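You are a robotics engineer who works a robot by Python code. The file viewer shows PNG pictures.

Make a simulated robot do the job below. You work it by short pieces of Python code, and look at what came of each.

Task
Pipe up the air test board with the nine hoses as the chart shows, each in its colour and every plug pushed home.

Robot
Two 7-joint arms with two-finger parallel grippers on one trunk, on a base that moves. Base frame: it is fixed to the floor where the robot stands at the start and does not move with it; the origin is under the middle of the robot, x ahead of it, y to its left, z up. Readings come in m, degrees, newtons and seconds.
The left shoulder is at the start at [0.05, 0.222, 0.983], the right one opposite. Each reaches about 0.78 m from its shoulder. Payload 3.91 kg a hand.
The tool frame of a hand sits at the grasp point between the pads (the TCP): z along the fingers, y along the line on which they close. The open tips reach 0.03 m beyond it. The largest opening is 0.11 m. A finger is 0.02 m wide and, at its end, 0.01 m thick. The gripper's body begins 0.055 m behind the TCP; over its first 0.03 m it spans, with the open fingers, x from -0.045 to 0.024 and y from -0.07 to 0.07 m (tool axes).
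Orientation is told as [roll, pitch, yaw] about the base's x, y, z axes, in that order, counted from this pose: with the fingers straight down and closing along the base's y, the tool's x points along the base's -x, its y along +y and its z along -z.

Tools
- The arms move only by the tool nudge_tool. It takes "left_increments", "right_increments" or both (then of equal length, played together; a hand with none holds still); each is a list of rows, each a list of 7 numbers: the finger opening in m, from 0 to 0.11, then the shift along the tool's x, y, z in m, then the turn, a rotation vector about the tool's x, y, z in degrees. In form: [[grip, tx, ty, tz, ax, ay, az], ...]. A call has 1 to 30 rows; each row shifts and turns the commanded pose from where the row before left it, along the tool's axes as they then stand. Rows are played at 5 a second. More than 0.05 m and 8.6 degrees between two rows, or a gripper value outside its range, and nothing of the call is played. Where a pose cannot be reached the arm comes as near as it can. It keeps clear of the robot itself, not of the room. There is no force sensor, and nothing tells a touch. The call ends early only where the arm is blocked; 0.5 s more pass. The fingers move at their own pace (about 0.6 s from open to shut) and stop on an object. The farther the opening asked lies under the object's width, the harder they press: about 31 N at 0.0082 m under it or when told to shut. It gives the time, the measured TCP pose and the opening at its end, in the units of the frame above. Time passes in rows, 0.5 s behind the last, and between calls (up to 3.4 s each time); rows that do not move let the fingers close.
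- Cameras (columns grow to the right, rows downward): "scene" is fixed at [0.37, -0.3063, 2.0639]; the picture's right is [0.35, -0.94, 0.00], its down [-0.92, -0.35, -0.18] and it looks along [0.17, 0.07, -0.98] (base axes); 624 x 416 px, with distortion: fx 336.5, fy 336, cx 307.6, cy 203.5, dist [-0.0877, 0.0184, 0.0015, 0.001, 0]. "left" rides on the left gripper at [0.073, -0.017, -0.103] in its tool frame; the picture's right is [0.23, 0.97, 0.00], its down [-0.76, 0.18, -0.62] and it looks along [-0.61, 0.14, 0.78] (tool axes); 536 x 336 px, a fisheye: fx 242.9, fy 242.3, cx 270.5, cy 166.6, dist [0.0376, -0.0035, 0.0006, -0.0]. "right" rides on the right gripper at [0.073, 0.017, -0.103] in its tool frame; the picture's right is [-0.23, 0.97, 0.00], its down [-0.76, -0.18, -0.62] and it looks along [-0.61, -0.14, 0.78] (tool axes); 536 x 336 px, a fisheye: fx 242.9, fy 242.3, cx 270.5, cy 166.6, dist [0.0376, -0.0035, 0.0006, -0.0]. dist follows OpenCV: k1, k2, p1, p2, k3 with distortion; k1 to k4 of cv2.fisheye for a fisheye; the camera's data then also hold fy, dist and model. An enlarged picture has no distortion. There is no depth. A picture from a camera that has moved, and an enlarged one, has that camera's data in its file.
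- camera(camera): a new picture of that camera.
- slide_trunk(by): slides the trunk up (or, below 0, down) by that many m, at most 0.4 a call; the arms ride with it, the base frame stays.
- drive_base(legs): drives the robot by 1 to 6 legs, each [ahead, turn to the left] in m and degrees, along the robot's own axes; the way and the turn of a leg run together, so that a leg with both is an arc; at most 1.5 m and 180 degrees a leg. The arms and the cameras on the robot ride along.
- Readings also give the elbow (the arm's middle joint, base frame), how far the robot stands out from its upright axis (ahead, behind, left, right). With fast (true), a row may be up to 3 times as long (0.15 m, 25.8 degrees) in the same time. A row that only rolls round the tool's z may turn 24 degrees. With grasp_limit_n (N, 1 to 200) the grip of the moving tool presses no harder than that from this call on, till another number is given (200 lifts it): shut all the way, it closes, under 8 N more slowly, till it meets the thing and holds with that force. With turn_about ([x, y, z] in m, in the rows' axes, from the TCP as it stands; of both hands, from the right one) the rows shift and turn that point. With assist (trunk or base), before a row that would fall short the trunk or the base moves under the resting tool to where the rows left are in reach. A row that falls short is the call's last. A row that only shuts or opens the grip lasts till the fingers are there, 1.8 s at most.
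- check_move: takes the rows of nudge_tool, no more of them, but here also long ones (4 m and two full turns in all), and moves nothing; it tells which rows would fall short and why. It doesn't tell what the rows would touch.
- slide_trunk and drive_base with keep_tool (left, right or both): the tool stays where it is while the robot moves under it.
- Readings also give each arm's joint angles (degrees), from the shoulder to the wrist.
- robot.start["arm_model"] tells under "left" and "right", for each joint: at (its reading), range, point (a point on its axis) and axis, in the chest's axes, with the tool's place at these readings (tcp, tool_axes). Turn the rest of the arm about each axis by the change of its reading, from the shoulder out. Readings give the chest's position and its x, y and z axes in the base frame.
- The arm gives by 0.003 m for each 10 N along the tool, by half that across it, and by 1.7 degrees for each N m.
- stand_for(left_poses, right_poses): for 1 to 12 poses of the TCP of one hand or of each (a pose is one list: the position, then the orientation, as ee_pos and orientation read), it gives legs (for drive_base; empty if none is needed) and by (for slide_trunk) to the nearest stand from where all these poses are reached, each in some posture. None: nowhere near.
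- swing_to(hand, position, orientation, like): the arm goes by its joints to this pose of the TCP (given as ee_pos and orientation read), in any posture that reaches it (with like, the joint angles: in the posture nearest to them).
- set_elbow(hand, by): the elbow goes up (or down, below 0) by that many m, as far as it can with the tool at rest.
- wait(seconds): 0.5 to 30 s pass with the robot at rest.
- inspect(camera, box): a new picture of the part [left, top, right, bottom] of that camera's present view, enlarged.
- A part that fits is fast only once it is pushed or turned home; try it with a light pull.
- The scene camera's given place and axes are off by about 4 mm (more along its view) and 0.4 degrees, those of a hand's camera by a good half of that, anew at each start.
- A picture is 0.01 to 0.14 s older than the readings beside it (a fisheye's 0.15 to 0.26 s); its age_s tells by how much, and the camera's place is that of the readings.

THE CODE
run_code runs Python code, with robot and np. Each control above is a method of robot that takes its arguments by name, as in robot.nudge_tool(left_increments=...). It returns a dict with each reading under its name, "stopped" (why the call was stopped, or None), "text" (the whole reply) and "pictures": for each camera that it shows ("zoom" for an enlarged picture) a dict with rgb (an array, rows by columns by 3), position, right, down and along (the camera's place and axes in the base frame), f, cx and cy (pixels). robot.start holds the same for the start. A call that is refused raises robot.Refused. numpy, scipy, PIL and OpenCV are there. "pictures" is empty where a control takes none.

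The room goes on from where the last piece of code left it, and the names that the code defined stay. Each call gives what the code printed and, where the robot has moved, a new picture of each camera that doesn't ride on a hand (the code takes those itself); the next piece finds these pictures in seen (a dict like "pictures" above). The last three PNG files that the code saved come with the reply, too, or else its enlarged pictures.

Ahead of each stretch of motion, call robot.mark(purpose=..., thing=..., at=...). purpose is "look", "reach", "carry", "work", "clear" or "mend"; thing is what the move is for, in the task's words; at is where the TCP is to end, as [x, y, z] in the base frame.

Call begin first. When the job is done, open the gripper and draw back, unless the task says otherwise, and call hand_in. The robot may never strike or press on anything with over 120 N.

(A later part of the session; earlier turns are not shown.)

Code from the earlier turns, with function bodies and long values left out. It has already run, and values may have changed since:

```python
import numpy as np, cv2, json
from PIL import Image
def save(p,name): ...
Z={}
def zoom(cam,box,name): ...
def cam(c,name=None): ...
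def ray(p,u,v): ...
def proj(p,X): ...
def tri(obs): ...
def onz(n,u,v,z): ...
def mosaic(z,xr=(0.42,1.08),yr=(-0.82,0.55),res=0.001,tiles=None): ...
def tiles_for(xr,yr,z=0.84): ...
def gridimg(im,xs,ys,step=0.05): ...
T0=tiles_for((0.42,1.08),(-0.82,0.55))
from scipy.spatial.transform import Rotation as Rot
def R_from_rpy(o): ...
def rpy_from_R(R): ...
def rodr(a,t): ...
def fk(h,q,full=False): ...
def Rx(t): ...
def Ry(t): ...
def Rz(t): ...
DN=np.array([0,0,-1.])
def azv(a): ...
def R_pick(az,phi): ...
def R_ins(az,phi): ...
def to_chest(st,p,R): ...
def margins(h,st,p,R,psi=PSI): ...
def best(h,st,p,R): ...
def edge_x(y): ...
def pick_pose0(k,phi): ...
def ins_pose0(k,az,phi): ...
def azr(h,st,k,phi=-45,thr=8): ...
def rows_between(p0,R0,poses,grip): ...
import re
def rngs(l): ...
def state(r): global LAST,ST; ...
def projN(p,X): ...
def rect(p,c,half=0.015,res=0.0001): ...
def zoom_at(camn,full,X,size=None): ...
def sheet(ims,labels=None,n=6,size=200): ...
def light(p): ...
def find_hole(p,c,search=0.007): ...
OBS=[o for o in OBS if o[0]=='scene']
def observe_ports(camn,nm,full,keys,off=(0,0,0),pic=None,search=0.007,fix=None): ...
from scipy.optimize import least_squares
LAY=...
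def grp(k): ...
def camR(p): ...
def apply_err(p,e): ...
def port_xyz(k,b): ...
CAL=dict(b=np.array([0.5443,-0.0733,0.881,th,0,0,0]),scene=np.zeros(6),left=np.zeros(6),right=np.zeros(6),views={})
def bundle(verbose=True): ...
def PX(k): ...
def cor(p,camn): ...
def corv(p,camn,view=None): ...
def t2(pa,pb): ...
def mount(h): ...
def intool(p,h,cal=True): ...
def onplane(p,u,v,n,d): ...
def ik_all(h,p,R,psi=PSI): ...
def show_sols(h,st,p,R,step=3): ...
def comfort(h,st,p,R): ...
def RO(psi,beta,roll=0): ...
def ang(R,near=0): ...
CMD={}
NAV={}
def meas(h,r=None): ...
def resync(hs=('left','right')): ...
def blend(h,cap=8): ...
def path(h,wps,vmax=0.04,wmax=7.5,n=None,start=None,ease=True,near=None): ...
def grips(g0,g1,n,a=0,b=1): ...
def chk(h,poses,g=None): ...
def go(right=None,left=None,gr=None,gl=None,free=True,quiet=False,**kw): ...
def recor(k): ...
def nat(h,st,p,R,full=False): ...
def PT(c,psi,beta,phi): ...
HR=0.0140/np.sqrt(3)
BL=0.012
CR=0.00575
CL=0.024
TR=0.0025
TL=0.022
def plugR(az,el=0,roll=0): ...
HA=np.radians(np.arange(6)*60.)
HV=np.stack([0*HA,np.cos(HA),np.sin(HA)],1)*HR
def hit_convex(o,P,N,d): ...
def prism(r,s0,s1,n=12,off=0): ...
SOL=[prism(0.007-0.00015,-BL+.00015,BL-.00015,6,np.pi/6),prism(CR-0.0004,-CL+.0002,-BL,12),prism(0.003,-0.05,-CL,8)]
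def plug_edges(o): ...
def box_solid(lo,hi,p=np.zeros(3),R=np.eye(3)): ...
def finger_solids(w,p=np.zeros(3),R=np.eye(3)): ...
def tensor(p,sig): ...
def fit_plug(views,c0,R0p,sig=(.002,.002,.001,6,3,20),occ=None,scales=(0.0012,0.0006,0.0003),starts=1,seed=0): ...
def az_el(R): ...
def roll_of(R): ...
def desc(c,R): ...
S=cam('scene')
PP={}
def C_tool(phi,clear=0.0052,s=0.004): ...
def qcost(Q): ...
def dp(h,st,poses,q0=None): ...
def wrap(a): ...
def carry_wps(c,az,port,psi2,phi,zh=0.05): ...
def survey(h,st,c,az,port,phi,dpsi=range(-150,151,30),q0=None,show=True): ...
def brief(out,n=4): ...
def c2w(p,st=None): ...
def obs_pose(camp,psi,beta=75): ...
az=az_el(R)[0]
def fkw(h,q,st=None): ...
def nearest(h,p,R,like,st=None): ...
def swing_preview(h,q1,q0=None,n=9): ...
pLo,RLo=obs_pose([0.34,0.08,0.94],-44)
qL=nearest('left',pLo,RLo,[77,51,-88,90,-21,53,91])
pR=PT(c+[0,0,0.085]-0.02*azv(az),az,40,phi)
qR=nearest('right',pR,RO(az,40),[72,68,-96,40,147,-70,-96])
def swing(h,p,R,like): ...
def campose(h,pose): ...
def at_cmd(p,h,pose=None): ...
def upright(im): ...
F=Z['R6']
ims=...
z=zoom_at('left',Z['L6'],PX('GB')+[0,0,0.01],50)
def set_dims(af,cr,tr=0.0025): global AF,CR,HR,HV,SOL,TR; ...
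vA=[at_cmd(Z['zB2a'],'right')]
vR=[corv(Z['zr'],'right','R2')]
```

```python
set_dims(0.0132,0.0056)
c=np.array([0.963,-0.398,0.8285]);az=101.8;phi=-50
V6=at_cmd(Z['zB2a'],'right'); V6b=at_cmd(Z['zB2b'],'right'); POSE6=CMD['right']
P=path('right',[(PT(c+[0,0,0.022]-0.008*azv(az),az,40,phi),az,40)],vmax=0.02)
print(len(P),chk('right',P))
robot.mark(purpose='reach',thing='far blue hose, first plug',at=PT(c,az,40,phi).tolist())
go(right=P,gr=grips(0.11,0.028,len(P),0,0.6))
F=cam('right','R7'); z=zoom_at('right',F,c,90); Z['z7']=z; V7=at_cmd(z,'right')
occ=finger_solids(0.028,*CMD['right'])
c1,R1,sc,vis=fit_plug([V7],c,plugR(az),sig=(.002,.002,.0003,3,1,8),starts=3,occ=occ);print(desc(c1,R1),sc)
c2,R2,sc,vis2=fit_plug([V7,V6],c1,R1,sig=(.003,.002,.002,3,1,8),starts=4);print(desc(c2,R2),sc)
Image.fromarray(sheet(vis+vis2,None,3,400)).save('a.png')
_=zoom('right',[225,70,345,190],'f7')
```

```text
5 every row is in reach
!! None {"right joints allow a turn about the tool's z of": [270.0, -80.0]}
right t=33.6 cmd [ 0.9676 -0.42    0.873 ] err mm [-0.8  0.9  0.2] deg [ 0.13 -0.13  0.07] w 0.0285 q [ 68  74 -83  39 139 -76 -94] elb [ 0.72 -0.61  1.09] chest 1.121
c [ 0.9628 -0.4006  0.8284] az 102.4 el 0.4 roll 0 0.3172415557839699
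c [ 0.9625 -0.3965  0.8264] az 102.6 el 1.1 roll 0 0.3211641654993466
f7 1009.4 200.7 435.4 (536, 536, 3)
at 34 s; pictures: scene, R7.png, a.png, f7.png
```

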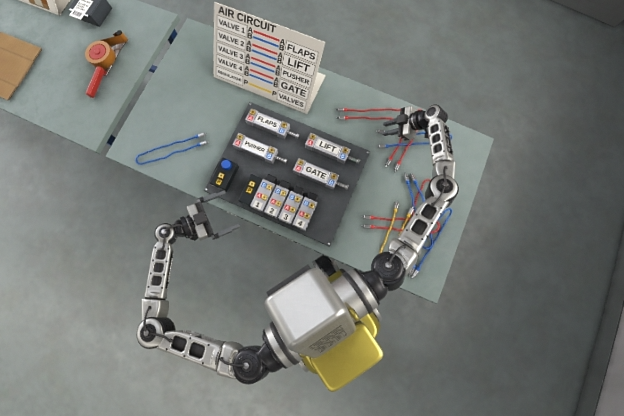

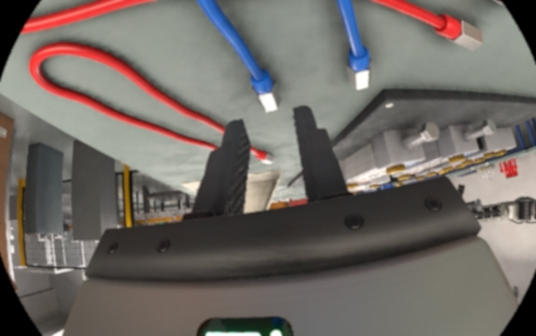

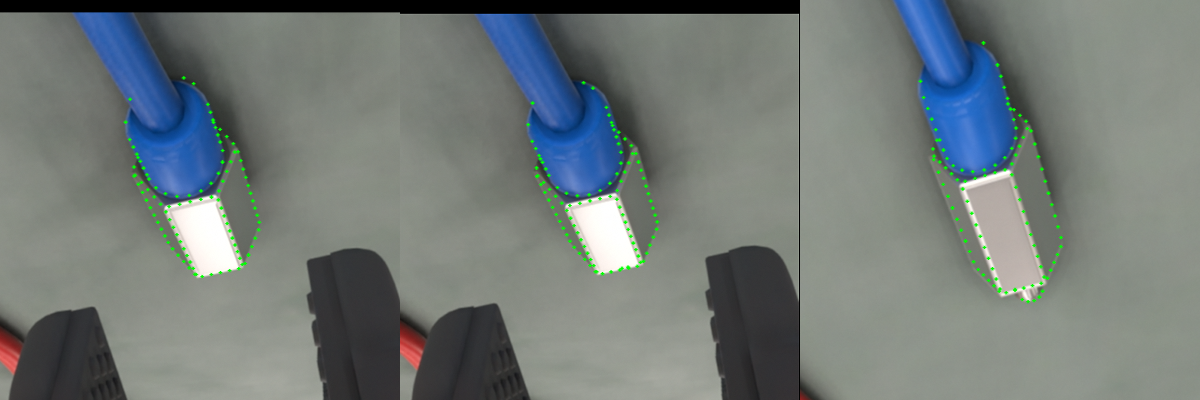

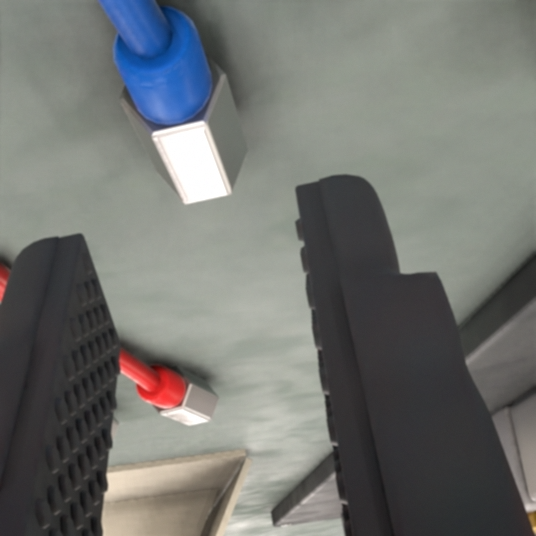

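```python
Image.fromarray(np.hstack([cv2.resize(Z['f7']['rgb'][210:370,20:180],None,fx=4,fy=4,interpolation=cv2.INTER_CUBIC),cv2.resize(Z['f7']['rgb'][150:310,260:420],None,fx=4,fy=4,interpolation=cv2.INTER_CUBIC)])).save('a.png')
FOBS=[('fL',0.1101,-1,1,(404,81)),('fL',0.1101,-1,-1,(461,185)),('fR',0.1101,1,1,(70,127)),('fR',0.1101,1,-1,(70,238)),('f7',0.0283,-1,1,(82,234)),('f7',0.0283,1,1,(296,186)),('f7',0.0283,-1,-1,(119,345))]
def fres(x):
    r=[]
    for n,g,s,t,uv in FOBS:
        p=apply_err(intool(Z[n],'right',False),x[:6]); X=[t*x[7],s*(g/2+x[6]),x[8]]; r.append((projN(p,X)-uv)/(1.5 if t>0 else 3))
    r.append((x[:6]-CAL['right'])/np.array([.0012,.0012,.0012,.0007,.0013,.0015])); return np.concatenate(r)
s=least_squares(fres,np.r_[CAL['right'],0.001,0.01,0.028],x_scale=1e-3);print(s.x*1e3,s.fun.round(1)); print(CAL['right']*1e3)
print(apply_err(mount('right'),s.x[:6])['position'],apply_err(mount('right'),CAL['right'])['position'])
```

```text
[-0.4659  1.3246  2.5554 -2.9341  0.3495  0.9349  1.1058  9.7857 26.4842] [-0.4 -1.4  0.   0.1  0.2  0.6 -0.6 -1.  -0.1 -0.2  0.3  1.1  0.4  0.7  0.1 -0.1 -0.   0.  -0.2  0.7]
[-0.5478  1.3956  2.6119 -2.9607  0.5963 -0.0903]
[ 0.0708  0.016  -0.1018] [ 0.0708  0.0159 -0.1018]
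at 34 s; pictures: a.png
```

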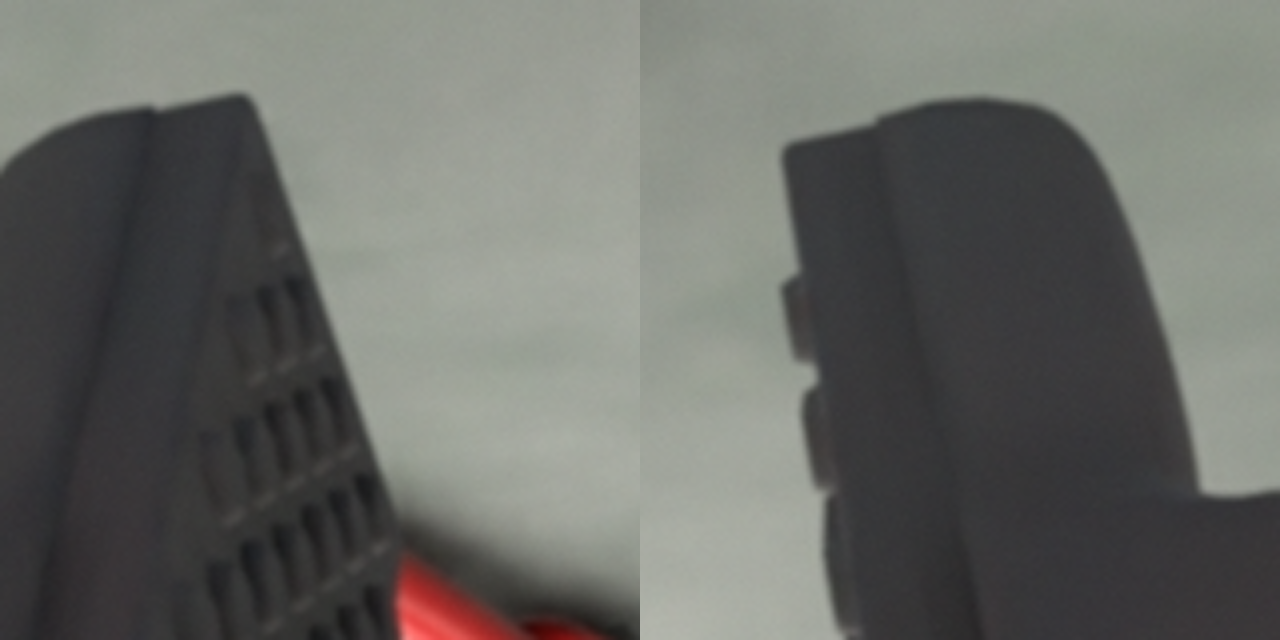

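```python
CAL['right']=s.x[:6].copy(); RIGHTCAL=s.x[:6].copy()
def C_tool(phi,clear=0.0053,s=0.006):
    f=np.radians(abs(phi)); up=np.array([-np.cos(f),0,-np.sin(f)]); tip=np.array([-np.sin(f),0,np.cos(f)])
    return np.array([0.0098,0,0.0265])+clear*up+s*tip
_go=go
def go(*a,**k):
    import io,contextlib
    b=io.StringIO()
    with contextlib.redirect_stdout(b): r=_go(*a,**k)
    print('\n'.join(l for l in b.getvalue().splitlines() if not re.match(r"!! None \{\"\w+ joints allow[^}]*\}$",l))); return r
c=np.array([0.9625,-0.3968,0.8266]);az=102.5
P=path('right',[(PT(c,az,40,phi),az,40)],vmax=0.009)
print(chk('right',P))
go(right=P,free=False)
F=cam('right'); z=zoom_at('right',F,c,90); V8=at_cmd(z,'right')
c1,R1,sc,vis=fit_plug([V8],c,plugR(az),sig=(.002,.002,.001,3,1,8),starts=3,occ=finger_solids(0.028,*CMD['right']));print(desc(c1,R1),sc, 'tool',CMD['right'][1].T@(c1-CMD['right'][0]),C_tool(phi))
Image.fromarray(sheet(vis+[z['rgb']],None,2,536)).save('a.png')
```

```text
every row is in reach
right t=34.6 cmd [ 0.9659 -0.412   0.8479] err mm [ 0.5 -0.4  2. ] deg [0.37 0.16 0.06] w 0.0285 q [ 65  70 -83  36 141 -74 -97] elb [ 0.72 -0.6   1.07] chest 1.121
c [ 0.9617 -0.3982  0.8253] az 103.1 el 0.5 roll 2 0.3095056868088029 tool [0.0036 0.0011 0.0265] [0.0018 0.     0.0263]
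at 35 s; pictures: scene, a.png
```

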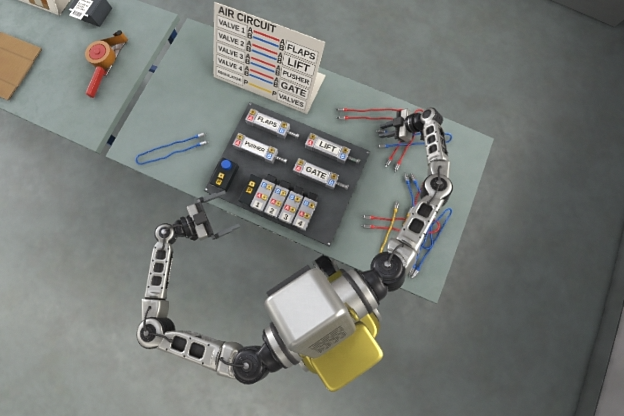

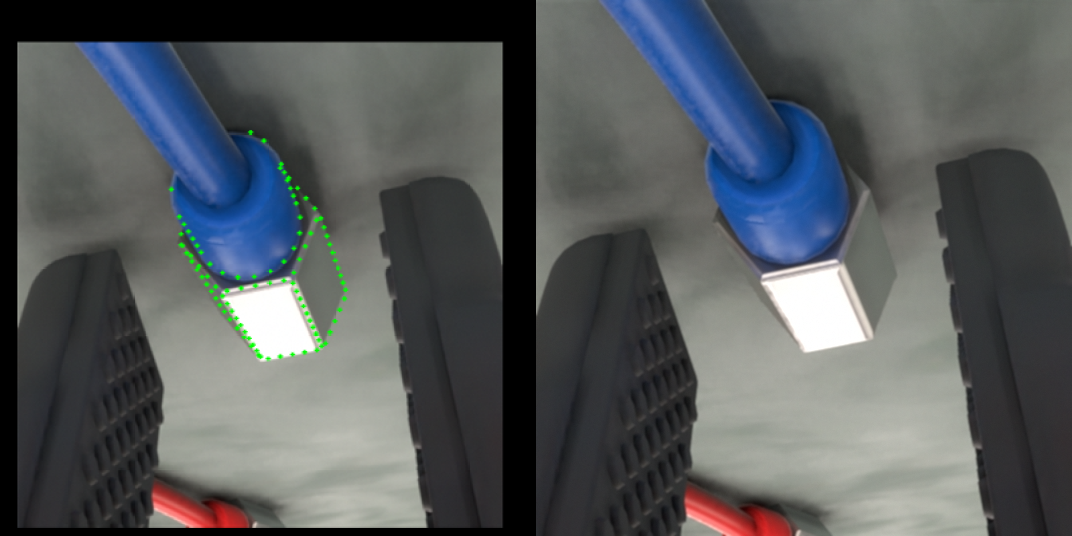

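```python
def est(h,F=None,r=None):
    """deviation of the tool from the command: by ee reading, camera pose, joints"""
    r=r or LAST;p,R=CMD[h];o=[]
    pm,Rm=meas(h,r);o.append(np.r_[(pm-p)*1e3,Rot.from_matrix(Rm@R.T).as_rotvec(degrees=True)])
    if F is not None:
        m=mount(h);Rc=camR(F)@camR(m).T;pc=F['position']-Rc@m['position'];o.append(np.r_[(pc-p)*1e3,Rot.from_matrix(Rc@R.T).as_rotvec(degrees=True)])
    B=np.array(r['chest axes']).T;pf,Rf=fk(h,r[h+'_joint angles']);o.append(np.r_[(B@pf+r['chest position']-p)*1e3,Rot.from_matrix(B@Rf@R.T).as_rotvec(degrees=True)])
    return np.array(o).round(2)
print(est('right',F))
p,R=CMD['right']; p=p+[0,0,0.0015]+R[:,1]*0.0008
go(right=[(p,R),(p,R),(p,R)],gr=[0.028,0.0,0.0],free=False)
F=cam('right'); print(est('right',F))
def inhand(c0,R0p,h='right',sig=(.002,.0004,.0012,1,4,15),starts=4,F=None):
    F=F or cam(h);q=intool(F,h);uv=proj(q,c0);z=robot.inspect(camera=h,box=[int(uv[0]-40),int(uv[1]-44),int(uv[0]+40),int(uv[1]+36)])['pictures']['zoom']
    c,R,sc,vis=fit_plug([intool(z,h)],c0,R0p,sig=sig,starts=starts,occ=finger_solids(max(LAST[h+'_gripper_width'],0.013)),scales=(0.0006,0.0003,0.00015))
    a=R[:,0];print('in hand c',(c*1e3).round(2),'phi %.1f side %.1f roll %.0f'%(np.degrees(np.arctan2(a[0],a[2])),np.degrees(np.arcsin(a[1])),roll_of(R)),'tip',((c+TL*a)*1e3).round(2),'sc %.3f'%sc)
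    return c,R,vis[0],z
def Rplug_tool(phi,roll=0): return RO(0,90-abs(phi)).T@plugR(0,0,roll)
ch,Rh,vis,z=inhand(C_tool(phi,0.0038),Rplug_tool(phi))
Image.fromarray(sheet([vis,z['rgb']],None,2,536)).save('a.png')
```

```text
[[ 0.54 -0.44  2.    0.37  0.16  0.06]
 [ 0.05 -0.46  1.08  0.21  0.06 -0.15]
 [-0.49 -0.99  2.26  0.22 -0.   -0.12]]
right t=35.4 cmd [ 0.9651 -0.4121  0.8494] err mm [-1.2 -0.9  0.2] deg [0.37 0.16 0.06] w 0.0140 q [ 64  71 -82  37 141 -74 -97] elb [ 0.72 -0.6   1.07] chest 1.121
[[-1.18 -0.87  0.2   0.37  0.16  0.06]
 [-0.23 -0.18 -0.32  0.25  0.1  -0.04]
 [-0.57 -0.81  1.2   0.29 -0.01 -0.11]]
in hand c [ 1.93 -0.03 24.96] phi -49.2 side 0.2 roll -2 tip [-14.71   0.06  39.34] sc 0.293
at 35 s; pictures: scene, a.png
```

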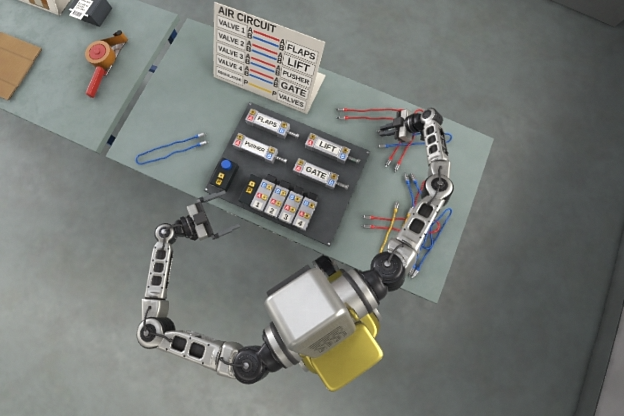

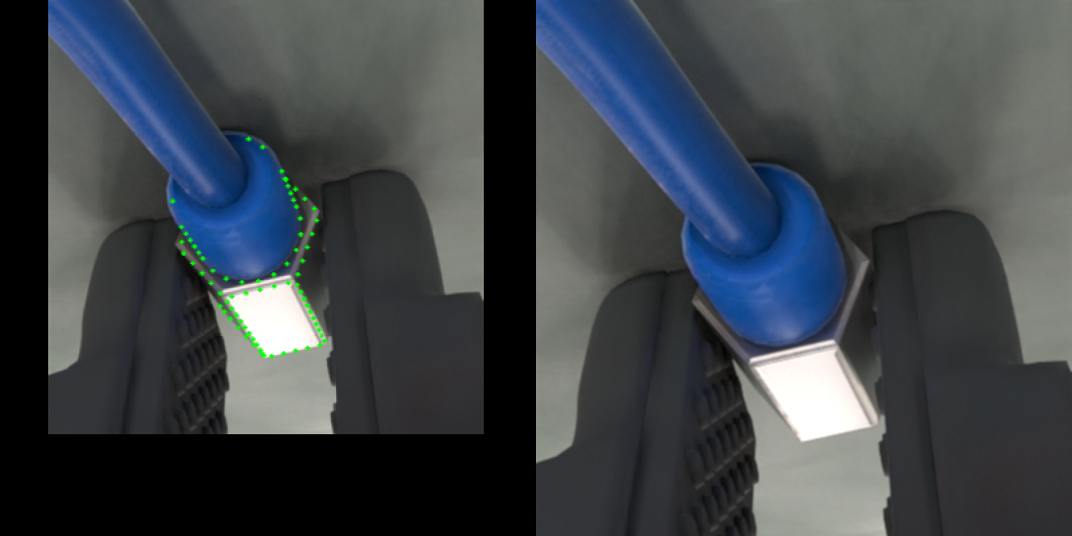

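```python
def hold_pose(tip,psi,ch,Rh):
    """tool pose with the plug upright and its stem's end at tip"""
    a=Rh[:,0]; ph=np.degrees(np.arctan2(a[0],a[2])); R=RO(psi,ph)
    w=R@a; R=Rot.from_rotvec(np.cross(w,DN)).as_matrix()@R
    return np.asarray(tip)-R@(ch+TL*a),R
def wp(pose,near): a=ang(pose[1],near); return (pose[0],*a)
def carry_path(port,psi2,ch,Rh,lift=0.07,zmid=0.97,zh=0.012,via=None,h='right'):
    p,R=CMD[h]; a=ang(R,psi2); c=p+R@ch; T=PX(port)
    mid=(c+T)/2 if via is None else np.array([*via,0]); mid[2]=zmid; pm=(a[0]+psi2)/2
    w=[(c+[0,0,lift]+0.15*(mid-c)*[1,1,0]-RO(a[0],a[1]-6)@ch,a[0],a[1]-6),(mid-RO(pm,-3)@ch,pm,-3),wp(hold_pose(T+[0,0,zh+0.04],psi2,ch,Rh),psi2),wp(hold_pose(T+[0,0,zh],psi2,ch,Rh),psi2)]
    return path(h,w,near=a[0])
for psi2 in (140,150,160,170):
    P=carry_path('GB',psi2,ch,Rh); cost,Q,mn=dp('right',ST,P,LAST['right_joint angles']); print(psi2,len(P),int(cost),round(mn),Q[-1].round(),chk('right',P)[:200])
```

```text
140 17 347 10 [ 116.   26. -137.  107.   91.  -99.  -16.] every row is in reach
150 18 325 12 [ 115.   30. -133.  114.   82. -101.  -19.] every row is in reach
160 18 317 12 [ 116.   32. -135.  121.   75.  -99.  -22.] every row is in reach
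170 19 321 13 [ 114.   37. -132.  127.   65. -100.  -28.] every row is in reach
at 35 s; pictures: scene
```

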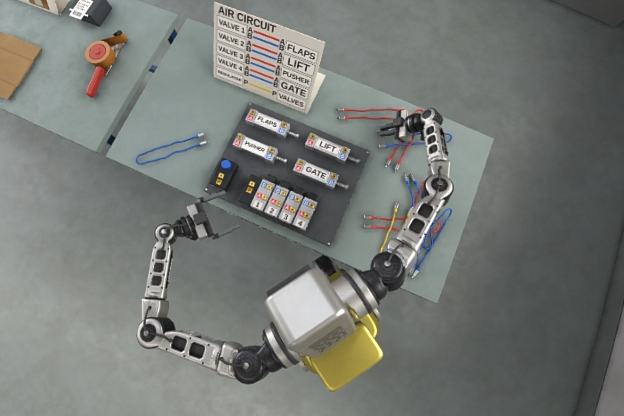

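```python
psi2=168; P=carry_path('GB',psi2,ch,Rh)
robot.mark(purpose='carry',thing='blue hose plug to GATE B',at=P[-1][0].tolist())
go(right=P)
F=cam('right','R9'); FL=cam('left','L9'); print(est('right',F))
z=zoom_at('left',FL,PX('GB')+[0,0,0.02],50); Z['zl9']=z
z2=zoom_at('left',FL,PX('GB')+[0,0,0.05],150)
ch,Rh,vis,zh=inhand(ch,Rh,F=F)
Image.fromarray(sheet([upright(z['rgb']),upright(z2['rgb'])],None,2,536)).save('a.png')
Image.fromarray(sheet([vis,zh['rgb'],F['rgb'][:,100:436]],None,3,450)).save('b.png')
```

```text
right t=39.7 cmd [ 0.6887 -0.2795  0.9319] err mm [-2.   0.8 -0.6] deg [-0.1   0.08 -0.25] w 0.0140 q [ 107   42 -123  126   62 -108  -31] elb [ 0.72 -0.45  1.18] chest 1.119
[[-1.74  0.68 -0.56 -0.09  0.07 -0.22]
 [ 0.36 -0.21 -1.01  0.01  0.01 -0.32]
 [-0.86 -1.56 -0.18 -0.04  0.06 -0.17]]
in hand c [ 3.11  0.19 22.81] phi -50.1 side 0.1 roll -1 tip [-13.76   0.21  36.94] sc 0.344
at 40 s; pictures: scene, L9.png, a.png, b.png
```

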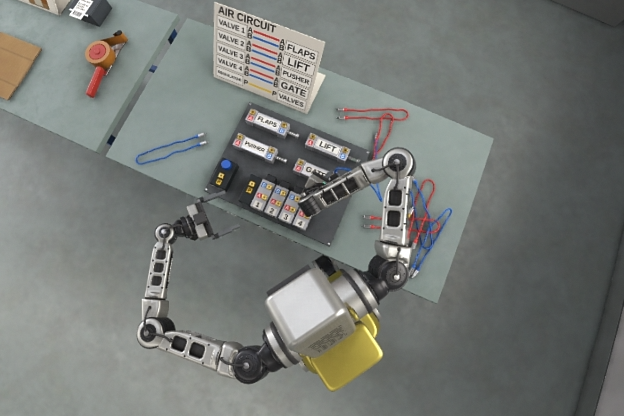

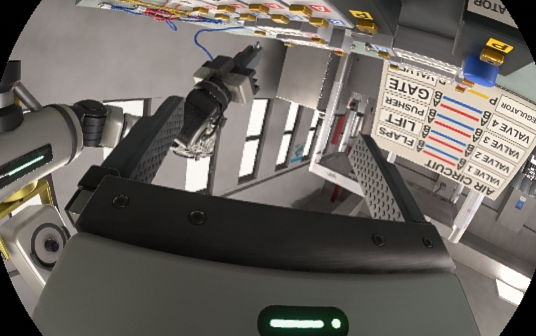

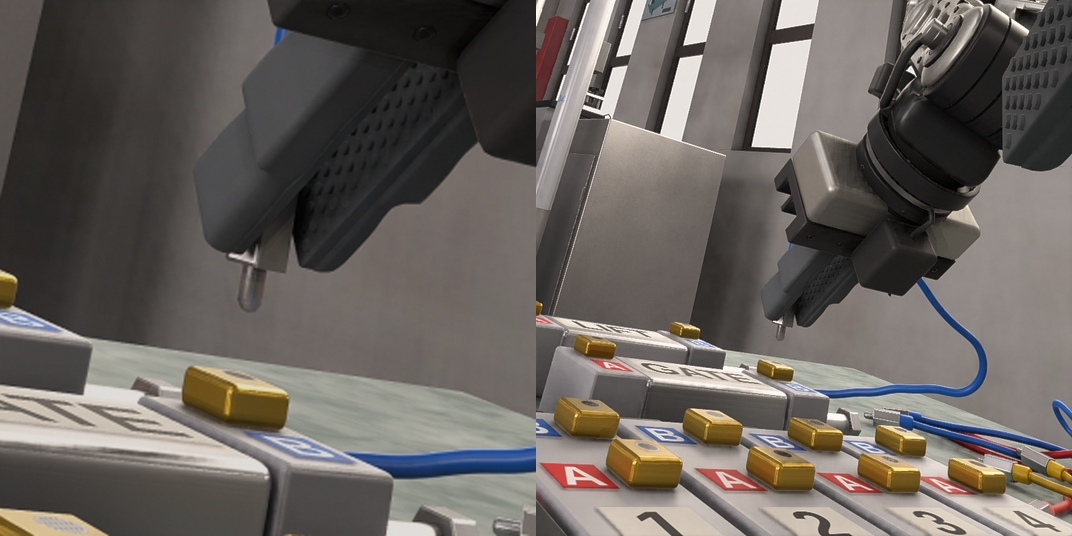

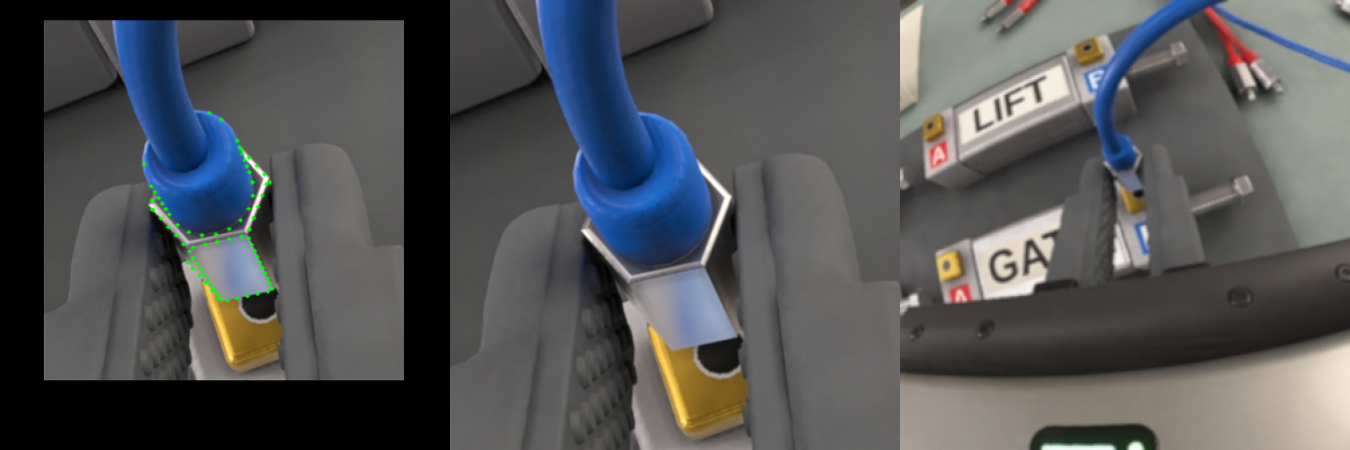

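```python
def find_hole2(p,c,search=0.005):
    """hole centre by an image-space template, also at flat view angles"""
    f=p['rgb'].astype(np.float32); ye=np.clip((np.minimum(f[...,0],f[...,1]*1.2)-f[...,2])/(f.sum(-1)/3+25),0,0.75)
    u0=projN(p,c); m=p['f']/((c-p['position'])@p['along']); K=int(0.0085*m*1.3)+2; ss=4
    g=(np.arange(-K*ss-ss//2,K*ss+ss//2)+0.5)/ss; U,V=np.meshgrid(g+u0[0],g+u0[1])
    D=p['along']+((U-p['cx'])/p['f'])[...,None]*p['right']+((V-p['cy'])/p['f'])[...,None]*p['down']; X=p['position']+D*((c[2]-p['position'][2])/D[...,2])[...,None]; r=np.linalg.norm(X-c,axis=-1)
    ds=lambda a:a.reshape(2*K+1,ss,2*K+1,ss).mean((1,3)).astype(np.float32)
    disc=ds(r<0.0039); ring=ds((r>=0.0039)&(r<0.0068)); s=cv2.filter2D(ye,-1,ring/ring.sum()-disc/disc.sum(),borderType=cv2.BORDER_CONSTANT)
    H,W=s.shape; k=int(search*m); i0,j0=int(round(u0[1])),int(round(u0[0]))
    a,b,cc,d=max(i0-k,1),min(i0+k+1,H-1),max(j0-k,1),min(j0+k+1,W-1)
    if b-a<3 or d-cc<3: return u0,0,np.zeros((50,50,3),np.uint8)
    sub=s[a:b,cc:d]; i,j=np.unravel_index(sub.argmax(),sub.shape); i+=a;j+=cc; sc=s[i,j]
    di=0.5*(s[i-1,j]-s[i+1,j])/min(s[i-1,j]-2*sc+s[i+1,j],-1e-9); dj=0.5*(s[i,j-1]-s[i,j+1])/min(s[i,j-1]-2*sc+s[i,j+1],-1e-9); uv=np.array([j+np.clip(dj,-1,1),i+np.clip(di,-1,1)])
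    kk=160/(0.03*m);M=np.array([[kk,0,80-kk*uv[0]],[0,kk,80-kk*uv[1]]]);vis=cv2.warpAffine(p['rgb'],M,(160,160),flags=cv2.INTER_CUBIC)
    for t in np.arange(0,6.28,0.4):
        q=projN(p,c+0.0039*np.array([np.cos(t),np.sin(t),0]))-u0+uv; cv2.circle(vis,tuple(np.round((M@[*q,1])*8).astype(int).tolist()),5,(0,255,0),-1,cv2.LINE_AA,3)
    return uv,float(sc),vis
USED=set()
def locate(h,F,keys=None,thr=0.42,prior=(.0012,.003),verbose=True,search=0.005):
    """error of the hand camera's pose (about the commanded one) against the board's free ports"""
    base=at_cmd(F,h); obs=[];ims=[];lb=[]
    for k in (keys or [k for k in LAY if k not in USED]):
        c=PX(k); d=np.linalg.norm(c-base['position']); z=zoom_at(h,base,c,int(np.clip(0.05/d*243,44,90)))
        if z is None: continue
        z=at_cmd(z,h); uv,sc,vis=find_hole2(z,c,search)
        if sc>0.25: ims.append(vis);lb.append('%s %.2f'%(k,sc))
        if sc>thr: obs.append((k,np.array([(uv[0]-z['cx'])/z['f'],(uv[1]-z['cy'])/z['f']])))
    R=camR(base);t=base['position']
    def f(e,obs):
        D=(np.array([PX(k) for k,_ in obs]).reshape(-1,3)-t-R@e[:3])@(R@Rot.from_rotvec(e[3:]).as_matrix()); n=np.array([o for _,o in obs]).reshape(-1,2)
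        return np.r_[((D[:,:2]/D[:,2:]-n)/(0.0004*(1+(n**2).sum(1,keepdims=True)))).ravel(),e[:3]/prior[0],e[3:]/prior[1]]
    while True:
        s=least_squares(f,np.zeros(6),args=(obs,),x_scale=1e-3); rr=np.linalg.norm(s.fun[:-6].reshape(-1,2),axis=1)
        if len(obs)>3 and rr.max()>2.5: obs.pop(int(rr.argmax()))
        else: break
    if verbose: print(h,'cam shift mm',(R@s.x[:3]*1e3).round(2),'deg',np.degrees(R@s.x[3:]).round(2),' '.join('%s:%.1f'%(o[0],r) for o,r in zip(obs,rr)))
    return s.x,ims,lb
def tool_of(camp,h):
    m=cor(mount(h),h);R=camR(camp)@camR(m).T;return camp['position']-R@m['position'],R
eR,i1,l1=locate('right',F); eL,i2,l2=locate('left',FL,thr=0.3)
Image.fromarray(sheet(i1+i2,l1+l2,8,160)).save('a.png')
vr=apply_err(at_cmd(zh,'right'),eR); vl=apply_err(at_cmd(Z['zl9'],'left'),eL); pt,Rt=tool_of(vr,'right'); T=PX('GB')
print('tool dev',(pt-CMD['right'][0])*1e3)
c0=pt+Rt@ch;R0p=Rt@Rh; print('tip-port (hand cam)',(c0+TL*R0p[:,0]-T)*1e3)
c1,R1,sc,vis=fit_plug([vr,vl],c0,R0p,sig=(.002,.0008,.0015,1,3,6),starts=4,occ=finger_solids(0.014,pt,Rt),scales=(0.0006,0.0003,0.00015))
print('tip-port (both)',(c1+TL*R1[:,0]-T)*1e3,'axis',R1[:,0],'in tool',Rt.T@(c1-pt)*1e3)
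Image.fromarray(sheet(vis,None,2,500)).save('b.png')
```

```text
right cam shift mm [ 1.7  -0.76 -0.94] deg [ 0.08 -0.11 -0.15] FA:0.2 FB:0.2 LA:0.3 LB:0.4 PB:0.3 GA:0.4
left cam shift mm [0. 0. 0.] deg [0. 0. 0.] 
tool dev [ 1.9475 -0.6886 -0.8615]
tip-port (hand cam) [ 0.5389 -0.5219 13.3826]
tip-port (both) [ 0.634  -0.4754 12.938 ] axis [-0.0147  0.0092 -0.9998] in tool [ 2.8535  0.1517 23.1985]
at 40 s; pictures: a.png, b.png
```

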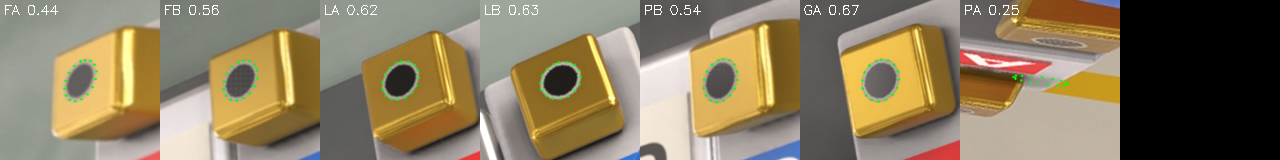

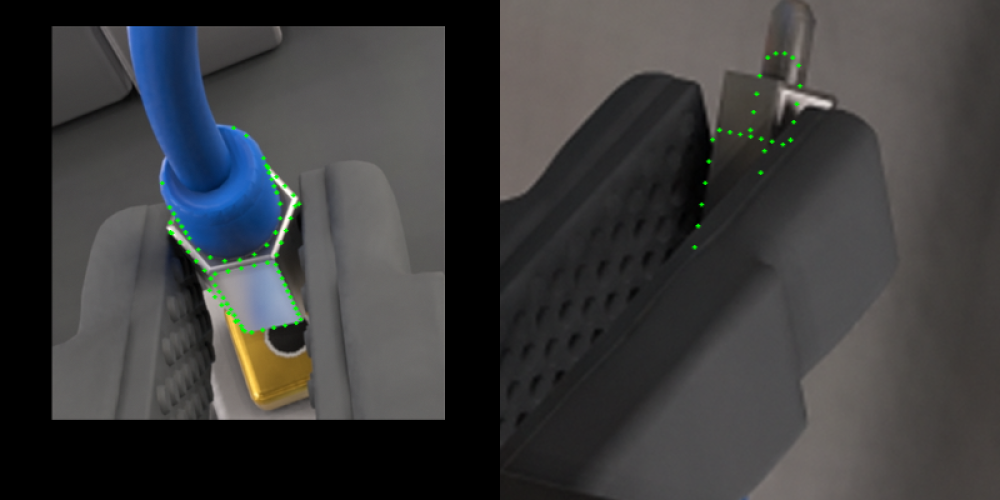

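```python
print(est('left',FL))
eL,i2,l2=locate('left',FL,thr=0.25,search=0.012,prior=(.003,.01))
Image.fromarray(sheet(i2,l2,8,160)).save('a.png')
```

```text
[[ 0.98  0.36 -0.54 -0.1  -0.18 -0.01]
 [ 0.81  0.16 -0.21 -0.19 -0.04 -0.05]
 [-0.43 -1.44  0.83 -0.13 -0.17 -0.05]]
left cam shift mm [ 4.76 -1.84 12.96] deg [-0.25  2.   -0.04] PA:0.9 RP:1.1 VP:0.8 1B:0.5
at 40 s; pictures: a.png
```

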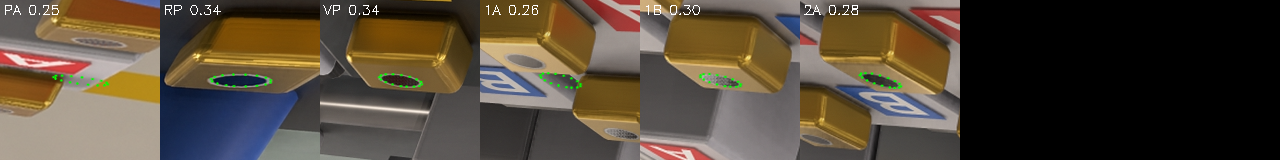

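```python
def port_crops(h,F,keys,e=None,size=220,span=0.036):
    base=at_cmd(F,h); ims=[];info={}
    for k in keys:
        c=PX(k); d=np.linalg.norm(c-base['position']); z=zoom_at(h,base,c,int(np.clip(0.05/d*243,40,90)))
        if z is None: continue
        z=at_cmd(z,h); zc=z if e is None else apply_err(z,e); u=projN(zc,c); m=z['f']/((c-z['position'])@z['along']); kk=size/(span*m)
        M=np.array([[-kk,0,size/2+kk*u[0]],[0,-kk,size/2+kk*u[1]]]); vis=cv2.warpAffine(z['rgb'],M,(size,size),flags=cv2.INTER_CUBIC)
        for t in np.arange(0,6.28,0.52):
            q=projN(zc,c+0.0039*np.array([np.cos(t),np.sin(t),0])); cv2.circle(vis,tuple(np.round((M@[*q,1])*8).astype(int).tolist()),6,(0,255,0),-1,cv2.LINE_AA,3)
        ims.append(vis); info[k]=(light(z),M)
    return ims,info
keys=['RP','VP','1A','2A','3A','4A','4B','GB','GA','LB']
ims,info=port_crops('left',FL,keys,size=260); Image.fromarray(sheet(ims,keys,5,260)).save('a.png')
```

```text
at 40 s; pictures: a.png
```

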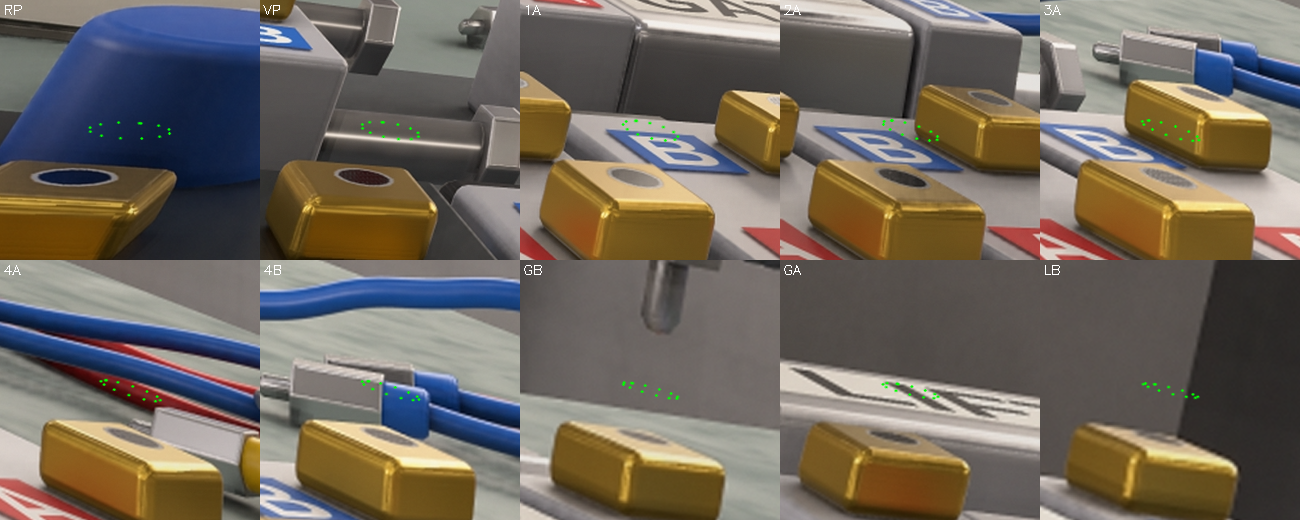

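```python
man={'RP':(71,177),'VP':(104,177),'1A':(114,177),'2A':(121,177),'3A':(130,177),'4A':(135,177),'4B':(132,176),'GB':(120,176),'GA':(114,177),'LB':(117,175)}
for k,q in man.items():
    z,M=info[k]; uv=np.linalg.solve(M[:,:2],np.array(q,float)-M[:,2]); z=dict(z); z.update(campose('left',CMD['left'])); OBS.append(('left','L9',z,k,uv))
def add_view(h,nm,F,keys,thr=0.45):
    base=at_cmd(F,h)
    for k in keys:
        c=PX(k); d=np.linalg.norm(c-base['position']); z=zoom_at(h,base,c,int(np.clip(0.05/d*243,44,90)))
        if z is None: continue
        uv,sc,vis=find_hole2(at_cmd(z,h),c)
        if sc>thr: OBS.append((h,nm,light(z),k,uv))
add_view('right','R9',F,['FA','FB','LA','LB','PB','GA'])
zoom('left',[130,80,220,170],'lfL'); zoom('left',[330,115,420,205],'lfR')
```

```text
lfL 1160.5 780.5 499.9 (536, 536, 3)
lfR 1173.5 -293.0 305.3 (536, 536, 3)
at 40 s; pictures: lfL.png, lfR.png
```

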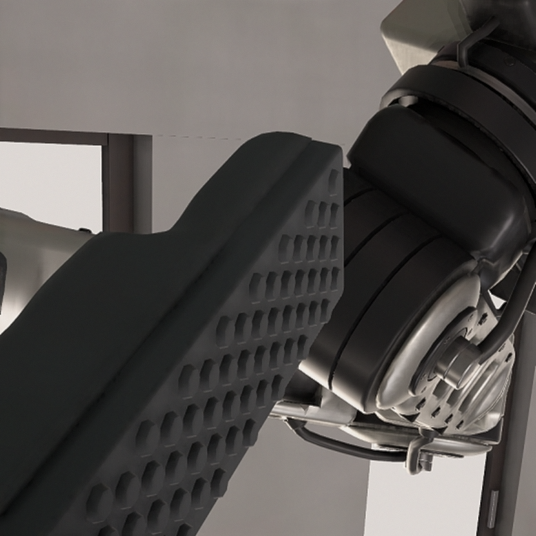

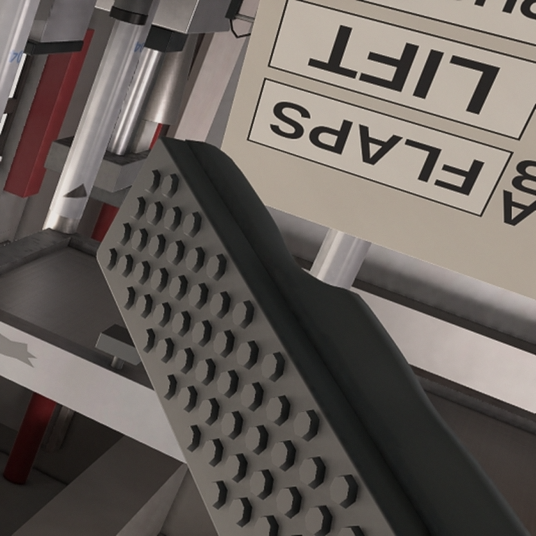

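```python
FOB={'right':FOBS,'left':[('lfL',0.1098,-1,1,(342,146)),('lfL',0.1098,-1,-1,(344,290)),('lfR',0.1098,1,1,(162,137)),('lfR',0.1098,1,-1,(95,255))]}
CAL['fin']=np.array([0.0011,0.0098,0.0265])
def bundle(verbose=True):
    views=sorted({o[1] for o in OBS if o[0]!='scene'})
    x0=np.concatenate([CAL['b'],CAL['scene'],CAL['left'],CAL['right']]+[CAL['views'].get(v,np.zeros(6)) for v in views]+[CAL['fin']])
    G={}
    for o in OBS: G.setdefault((o[0],o[1]),[]).append(o)
    pre={g:(camR(os[0][2]),np.array(os[0][2]['position']),np.array([[(o[4][0]-o[2]['cx'])/o[2]['f'],(o[4][1]-o[2]['cy'])/o[2]['f']] for o in os]),np.array([max(0.35/o[2]['f'],0.0002 if g[1]!='L9' else 0.0006) for o in os]),[o[3] for o in os]) for g,os in G.items()}
    def f(x,rep=False):
        b=x[:7];E={'scene':x[7:13],'left':x[13:19],'right':x[19:25]};r=[];P={k:port_xyz(k,b) for k in LAY};fi=x[-3:]
        for (c,v),(R,t,n,s,ks) in pre.items():
            e=E[c]+(x[25+6*views.index(v):31+6*views.index(v)] if c!='scene' else 0)
            D=(np.array([P[k] for k in ks])-t-R@e[:3])@(R@Rot.from_rotvec(e[3:]).as_matrix()); rr=(D[:,:2]/D[:,2:]-n)/s[:,None]; r.append(rr.ravel())
            if rep: print(c,v,len(ks),'rms',np.sqrt((rr**2).mean()).round(2),(R@(e-E[c])[:3]*1e3).round(1),np.degrees(R@(e-E[c])[3:]).round(2))
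        for h in FOB:
            rr=np.concatenate([(projN(apply_err(intool(Z[n],h,False),E[h]),[t*fi[1],s*(g/2+fi[0]),fi[2]])-uv)/(1.5 if t>0 else 3) for n,g,s,t,uv in FOB[h]]); r.append(rr)
            if rep: print('fingers',h,rr.round(1))
        r.append(b[4:]/0.0001); r.append(E['scene']/np.array([.003,.003,.006,.005,.005,.005]))
        for c in ('left','right'): r.append(E[c]/np.array([.002,.002,.004]+[.004]*3))
        r.append((x[25:-3].reshape(-1,6)/np.array([.0009]*3+[.0015]*3)).ravel())
        return np.concatenate(r)
    s=least_squares(f,x0,x_scale=1e-3); x=s.x
    CAL.update(b=x[:7],scene=x[7:13],left=x[13:19],right=x[19:25],fin=x[-3:],views={v:x[25+6*i:31+6*i] for i,v in enumerate(views)})
    sd=np.sqrt(np.diag(np.linalg.inv(s.jac.T@s.jac)))
    if verbose:
        f(x,True); print('board',x[:7],'sd',sd[:4]*1e3,'fin',x[-3:]*1e3)
        for i,c in enumerate(('scene','left','right')): print(c,CAL[c]*1e3,'sd',(sd[7+6*i:13+6*i]*1e3).round(1))
        for h in FOB: print(h,cor(mount(h),h)['position'])
bundle()
```

```text
scene S 18 rms 0.16 [0. 0. 0.] [0. 0. 0.]
right R2 15 rms 0.57 [1.6 1.6 0.5] [ 0.07 -0.03 -0.05]
left L2 9 rms 0.38 [ 0.5 -0.6 -0.7] [-0.07  0.01 -0.06]
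left L0 7 rms 0.15 [-0.2  0.5 -0.6] [0.04 0.05 0.01]
right R3 15 rms 0.59 [ 0.5  0.8 -0.1] [-0.03 -0.    0.09]
left L3 10 rms 0.5 [-0.4 -0.6  0.3] [ 0.   -0.01  0.04]
right R5 15 rms 0.45 [-1.  -0.4  0.4] [ 0.11 -0.05 -0.03]
left L5 15 rms 0.53 [-1.5 -1.8  0.1] [0.01 0.03 0.01]
left L9 10 rms 0.87 [1.2 0.1 0.4] [-0.01 -0.08 -0.02]
right R9 5 rms 0.62 [-0.7  0.3 -0.4] [ 0.02 -0.08  0.03]
fingers right [-0.2 -1.2  0.1 -0.   0.2  0.2 -0.5 -1.4 -0.1 -0.3  0.4  0.8  0.4  0.5]
fingers left [-0.1  0.5 -0.3  0.8 -0.5 -0.4  0.6  0.3]
board [ 0.5465 -0.0753  0.8806 -0.0534 -0.     -0.      0.    ] sd [0.3856 0.378  0.6629 0.8576] fin [ 1.1291  9.7307 29.4626]
scene [-0.1658 -0.43   -0.6216  0.7967  2.4746 -1.1424] sd [1.8 1.9 1.  1.5 1.4 0.9]
left [-1.2994 -0.0266  1.8207 -1.765  -1.7953  3.6373] sd [0.2 0.5 0.5 0.8 1.  0.8]
right [-0.2582 -0.3293  4.8819 -2.0695 -1.2025  1.7977] sd [0.2 0.5 0.6 0.8 0.8 1. ]
right [ 0.0706  0.0161 -0.099 ]
left [ 0.0719 -0.018  -0.1016]
at 40 s; pictures: none, as the robot has not moved
```

```python
def C_tool(phi,clear=0.0053,s=0.006):
    f=np.radians(abs(phi)); up=np.array([-np.cos(f),0,-np.sin(f)]); tip=np.array([-np.sin(f),0,np.cos(f)])
    return np.array([0.0098,0,0.0295])+clear*up+s*tip
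def finger_solids(w,p=np.zeros(3),R=np.eye(3)):
    S=[]
    for s in (-1,1):
        for (t,z1) in ((0.0105,0.0305),(0.0155,0.003)):
            y=sorted([s*(w/2+0.0003),s*(w/2+t)]); S.append(box_solid([-0.0102,y[0],-0.06],[0.0102,y[1],z1],p,R))
    return S
ch=ch+[0,0,0.003]
eL=CAL['views']['L9'].copy()
eR,i1,l1=locate('right',F)
ch,Rh,vis0,zh=inhand(ch,Rh,F=F)
vr=apply_err(at_cmd(zh,'right'),eR); vl=apply_err(at_cmd(Z['zl9'],'left'),eL); pt,Rt=tool_of(vr,'right'); T=PX('GB')
print('tool dev',(pt-CMD['right'][0])*1e3)
c0=pt+Rt@ch;R0p=Rt@Rh; print('tip-port (hand cam)',(c0+TL*R0p[:,0]-T)*1e3)
c1,R1,sc,vis=fit_plug([vr,vl],c0,R0p,sig=(.003,.0008,.0015,1,3,6),starts=6,occ=finger_solids(0.014,pt,Rt),scales=(0.0012,0.0006,0.0003,0.00015))
print('tip-port (both)',(c1+TL*R1[:,0]-T)*1e3,'axis',R1[:,0],'in tool',Rt.T@(c1-pt)*1e3)
ims,info=port_crops('left',FL,['GB'],eL,size=400)
Image.fromarray(sheet([vis[0],upright(vis[1])]+ims,None,3,450)).save('b.png')
```

```text
right cam shift mm [ 0.18  0.11 -1.37] deg [ 0.02  0.01 -0.23] FA:0.2 FB:0.1 LA:0.2 LB:0.2 PB:0.3 GA:0.1
in hand c [ 3.61  0.31 24.86] phi -49.9 side 0.0 roll -1 tip [-13.22   0.31  39.04] sc 0.355
tool dev [ 0.1911  0.0127 -1.3766]
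tip-port (hand cam) [ 0.3488 -0.6592 14.3683]
tip-port (both) [ 1.1157 -0.3411 12.131 ] axis [-0.0126  0.0138 -0.9998] in tool [ 2.3908 -0.0088 26.8776]
at 40 s; pictures: b.png
```

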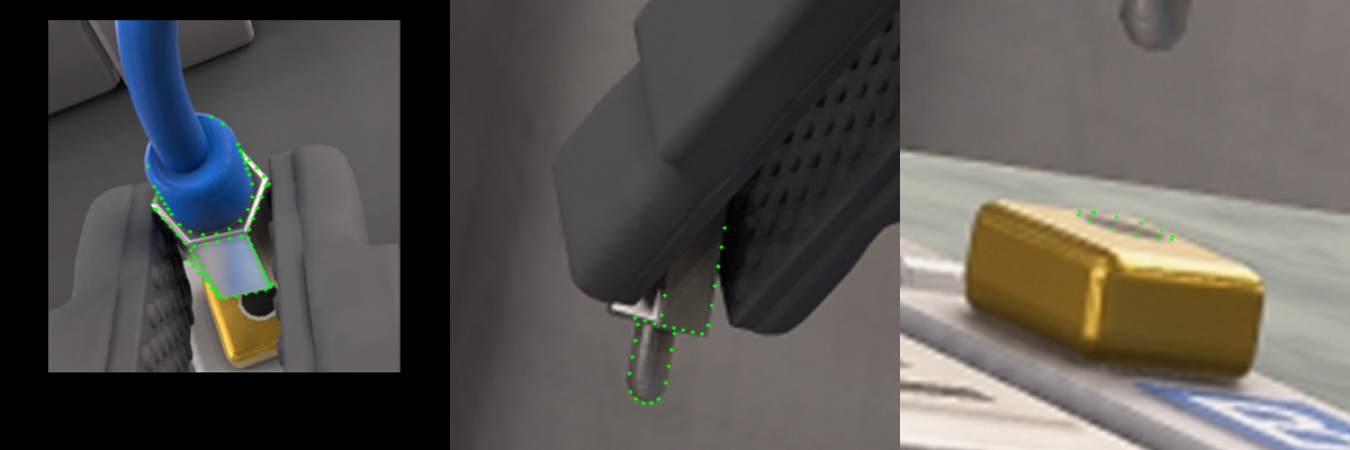

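```python
set_dims(0.0134,0.0057)
ch=Rt.T@(c1-pt);Rh=Rt.T@R1
def shift(d,n=2,h='right',g=None,rot=None,**kw):
    p,R=CMD[h]; d=np.asarray(d,float); ts=np.arange(1,n+1)/n
    return go(**{h:[(p+d*t,R) for t in ts],'gr' if h=='right' else 'gl':g},free=False,**kw)
def measure(port,ch,Rh,tight=True,save='b.png',useL=True,sig=None):
    F=cam('right');FL=cam('left');T=PX(port)
    eR,i1,l1=locate('right',F); uv=proj(intool(F,'right'),ch)
    zh=robot.inspect(camera='right',box=[int(uv[0]-40),int(uv[1]-40),int(uv[0]+40),int(uv[1]+40)])['pictures']['zoom']
    vr=apply_err(at_cmd(zh,'right'),eR);pt,Rt=tool_of(vr,'right');c0=pt+Rt@ch;R0p=Rt@Rh
    zl=zoom_at('left',apply_err(at_cmd(FL,'left'),eL),(T+c0)/2,44);vl=apply_err(at_cmd(zl,'left'),eL)
    occ=finger_solids(max(LAST['right_gripper_width'],0.013),pt,Rt)+[box_solid([-.009,-.009,-.02],[.009,.009,-.0002],T,Rz(np.array(CAL['b'][3])))]
    c1,R1,sc,vis=fit_plug([vr,vl] if useL else [vr],c0,R0p,sig=sig or ((.001,.0005,.0005,1,1.5,4) if tight else (.003,.0008,.0015,1,3,6)),starts=2 if tight else 5,occ=occ,scales=(0.0006,0.0003,0.00015) if tight else (0.0012,0.0006,0.0003,0.00015))
    d=c1+TL*R1[:,0]-T; print('tool dev',((pt-CMD['right'][0])*1e3).round(2),'tip-port',(d*1e3).round(2),'tilt deg',np.degrees(R1[:2,0]).round(1),'in tool',(Rt.T@(c1-pt)*1e3).round(2))
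    m=vl['f']/((T-vl['position'])@vl['along']);kk=450/(0.05*m);u=projN(vl,T+[0,0,0.008]);M=np.array([[-kk,0,225+kk*u[0]],[0,-kk,225+kk*u[1]]]);im=cv2.warpAffine(vl['rgb'],M,(450,450),flags=cv2.INTER_CUBIC)
    for t in np.arange(0,6.28,0.52):
        q=projN(vl,T+0.0039*np.array([np.cos(t),np.sin(t),0])); cv2.circle(im,tuple(np.round((M@[*q,1])*8).astype(int).tolist()),6,(255,0,255),-1,cv2.LINE_AA,3)
    Image.fromarray(sheet([vis[0]]+([upright(vis[1])] if useL else [])+[im],None,3,400)).save(save)
    return d,Rt.T@(c1-pt),Rt.T@R1,(pt,Rt)
robot.mark(purpose='work',thing='blue hose plug into GATE B',at=(CMD['right'][0]+[0,0,-0.022]).tolist())
shift([-0.0011,0.00035,-0.0108],2)
d,c_,R_,_=measure('GB',ch,Rh)
```

```text
right t=40.5 cmd [ 0.6873 -0.279   0.9211] err mm [ 1.1 -0.4  0.2] deg [-0.16  0.08 -0.19] w 0.0140 q [ 105   41 -123  126   61 -107  -30] elb [ 0.72 -0.44  1.17] chest 1.119
right cam shift mm [0.92 0.14 2.48] deg [-0.03  0.04 -0.23] FA:0.1 FB:0.4 LA:0.1 LB:0.3 PB:0.1 GA:0.5
tool dev [ 0.89 -0.05  2.46] tip-port [ 0.93 -0.09  4.77] tilt deg [-0.8  0.7] in tool [ 2.26 -0.07 27.32]
at 41 s; pictures: scene, b.png
```

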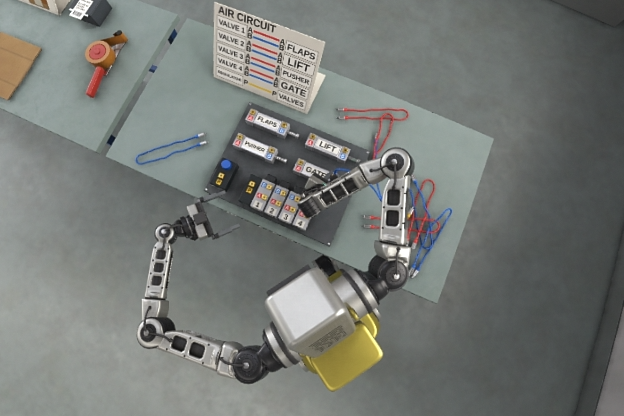

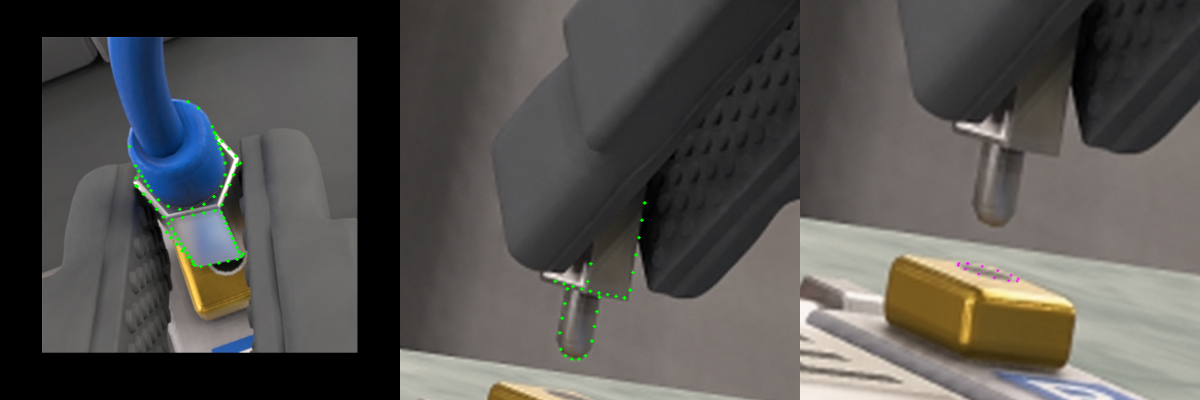

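```python
r=robot.camera(camera='right'); print(r['text'], r['pictures']['right']['age_s'])
d,c_,R_,_=measure('GB',ch,Rh)
```

```text
taken 0.191
right cam shift mm [0.92 0.14 2.48] deg [-0.03  0.04 -0.23] FA:0.1 FB:0.4 LA:0.1 LB:0.3 PB:0.1 GA:0.5
tool dev [ 0.89 -0.05  2.46] tip-port [ 0.92 -0.09  4.77] tilt deg [-0.8  0.7] in tool [ 2.26 -0.07 27.32]
at 41 s; pictures: b.png
```

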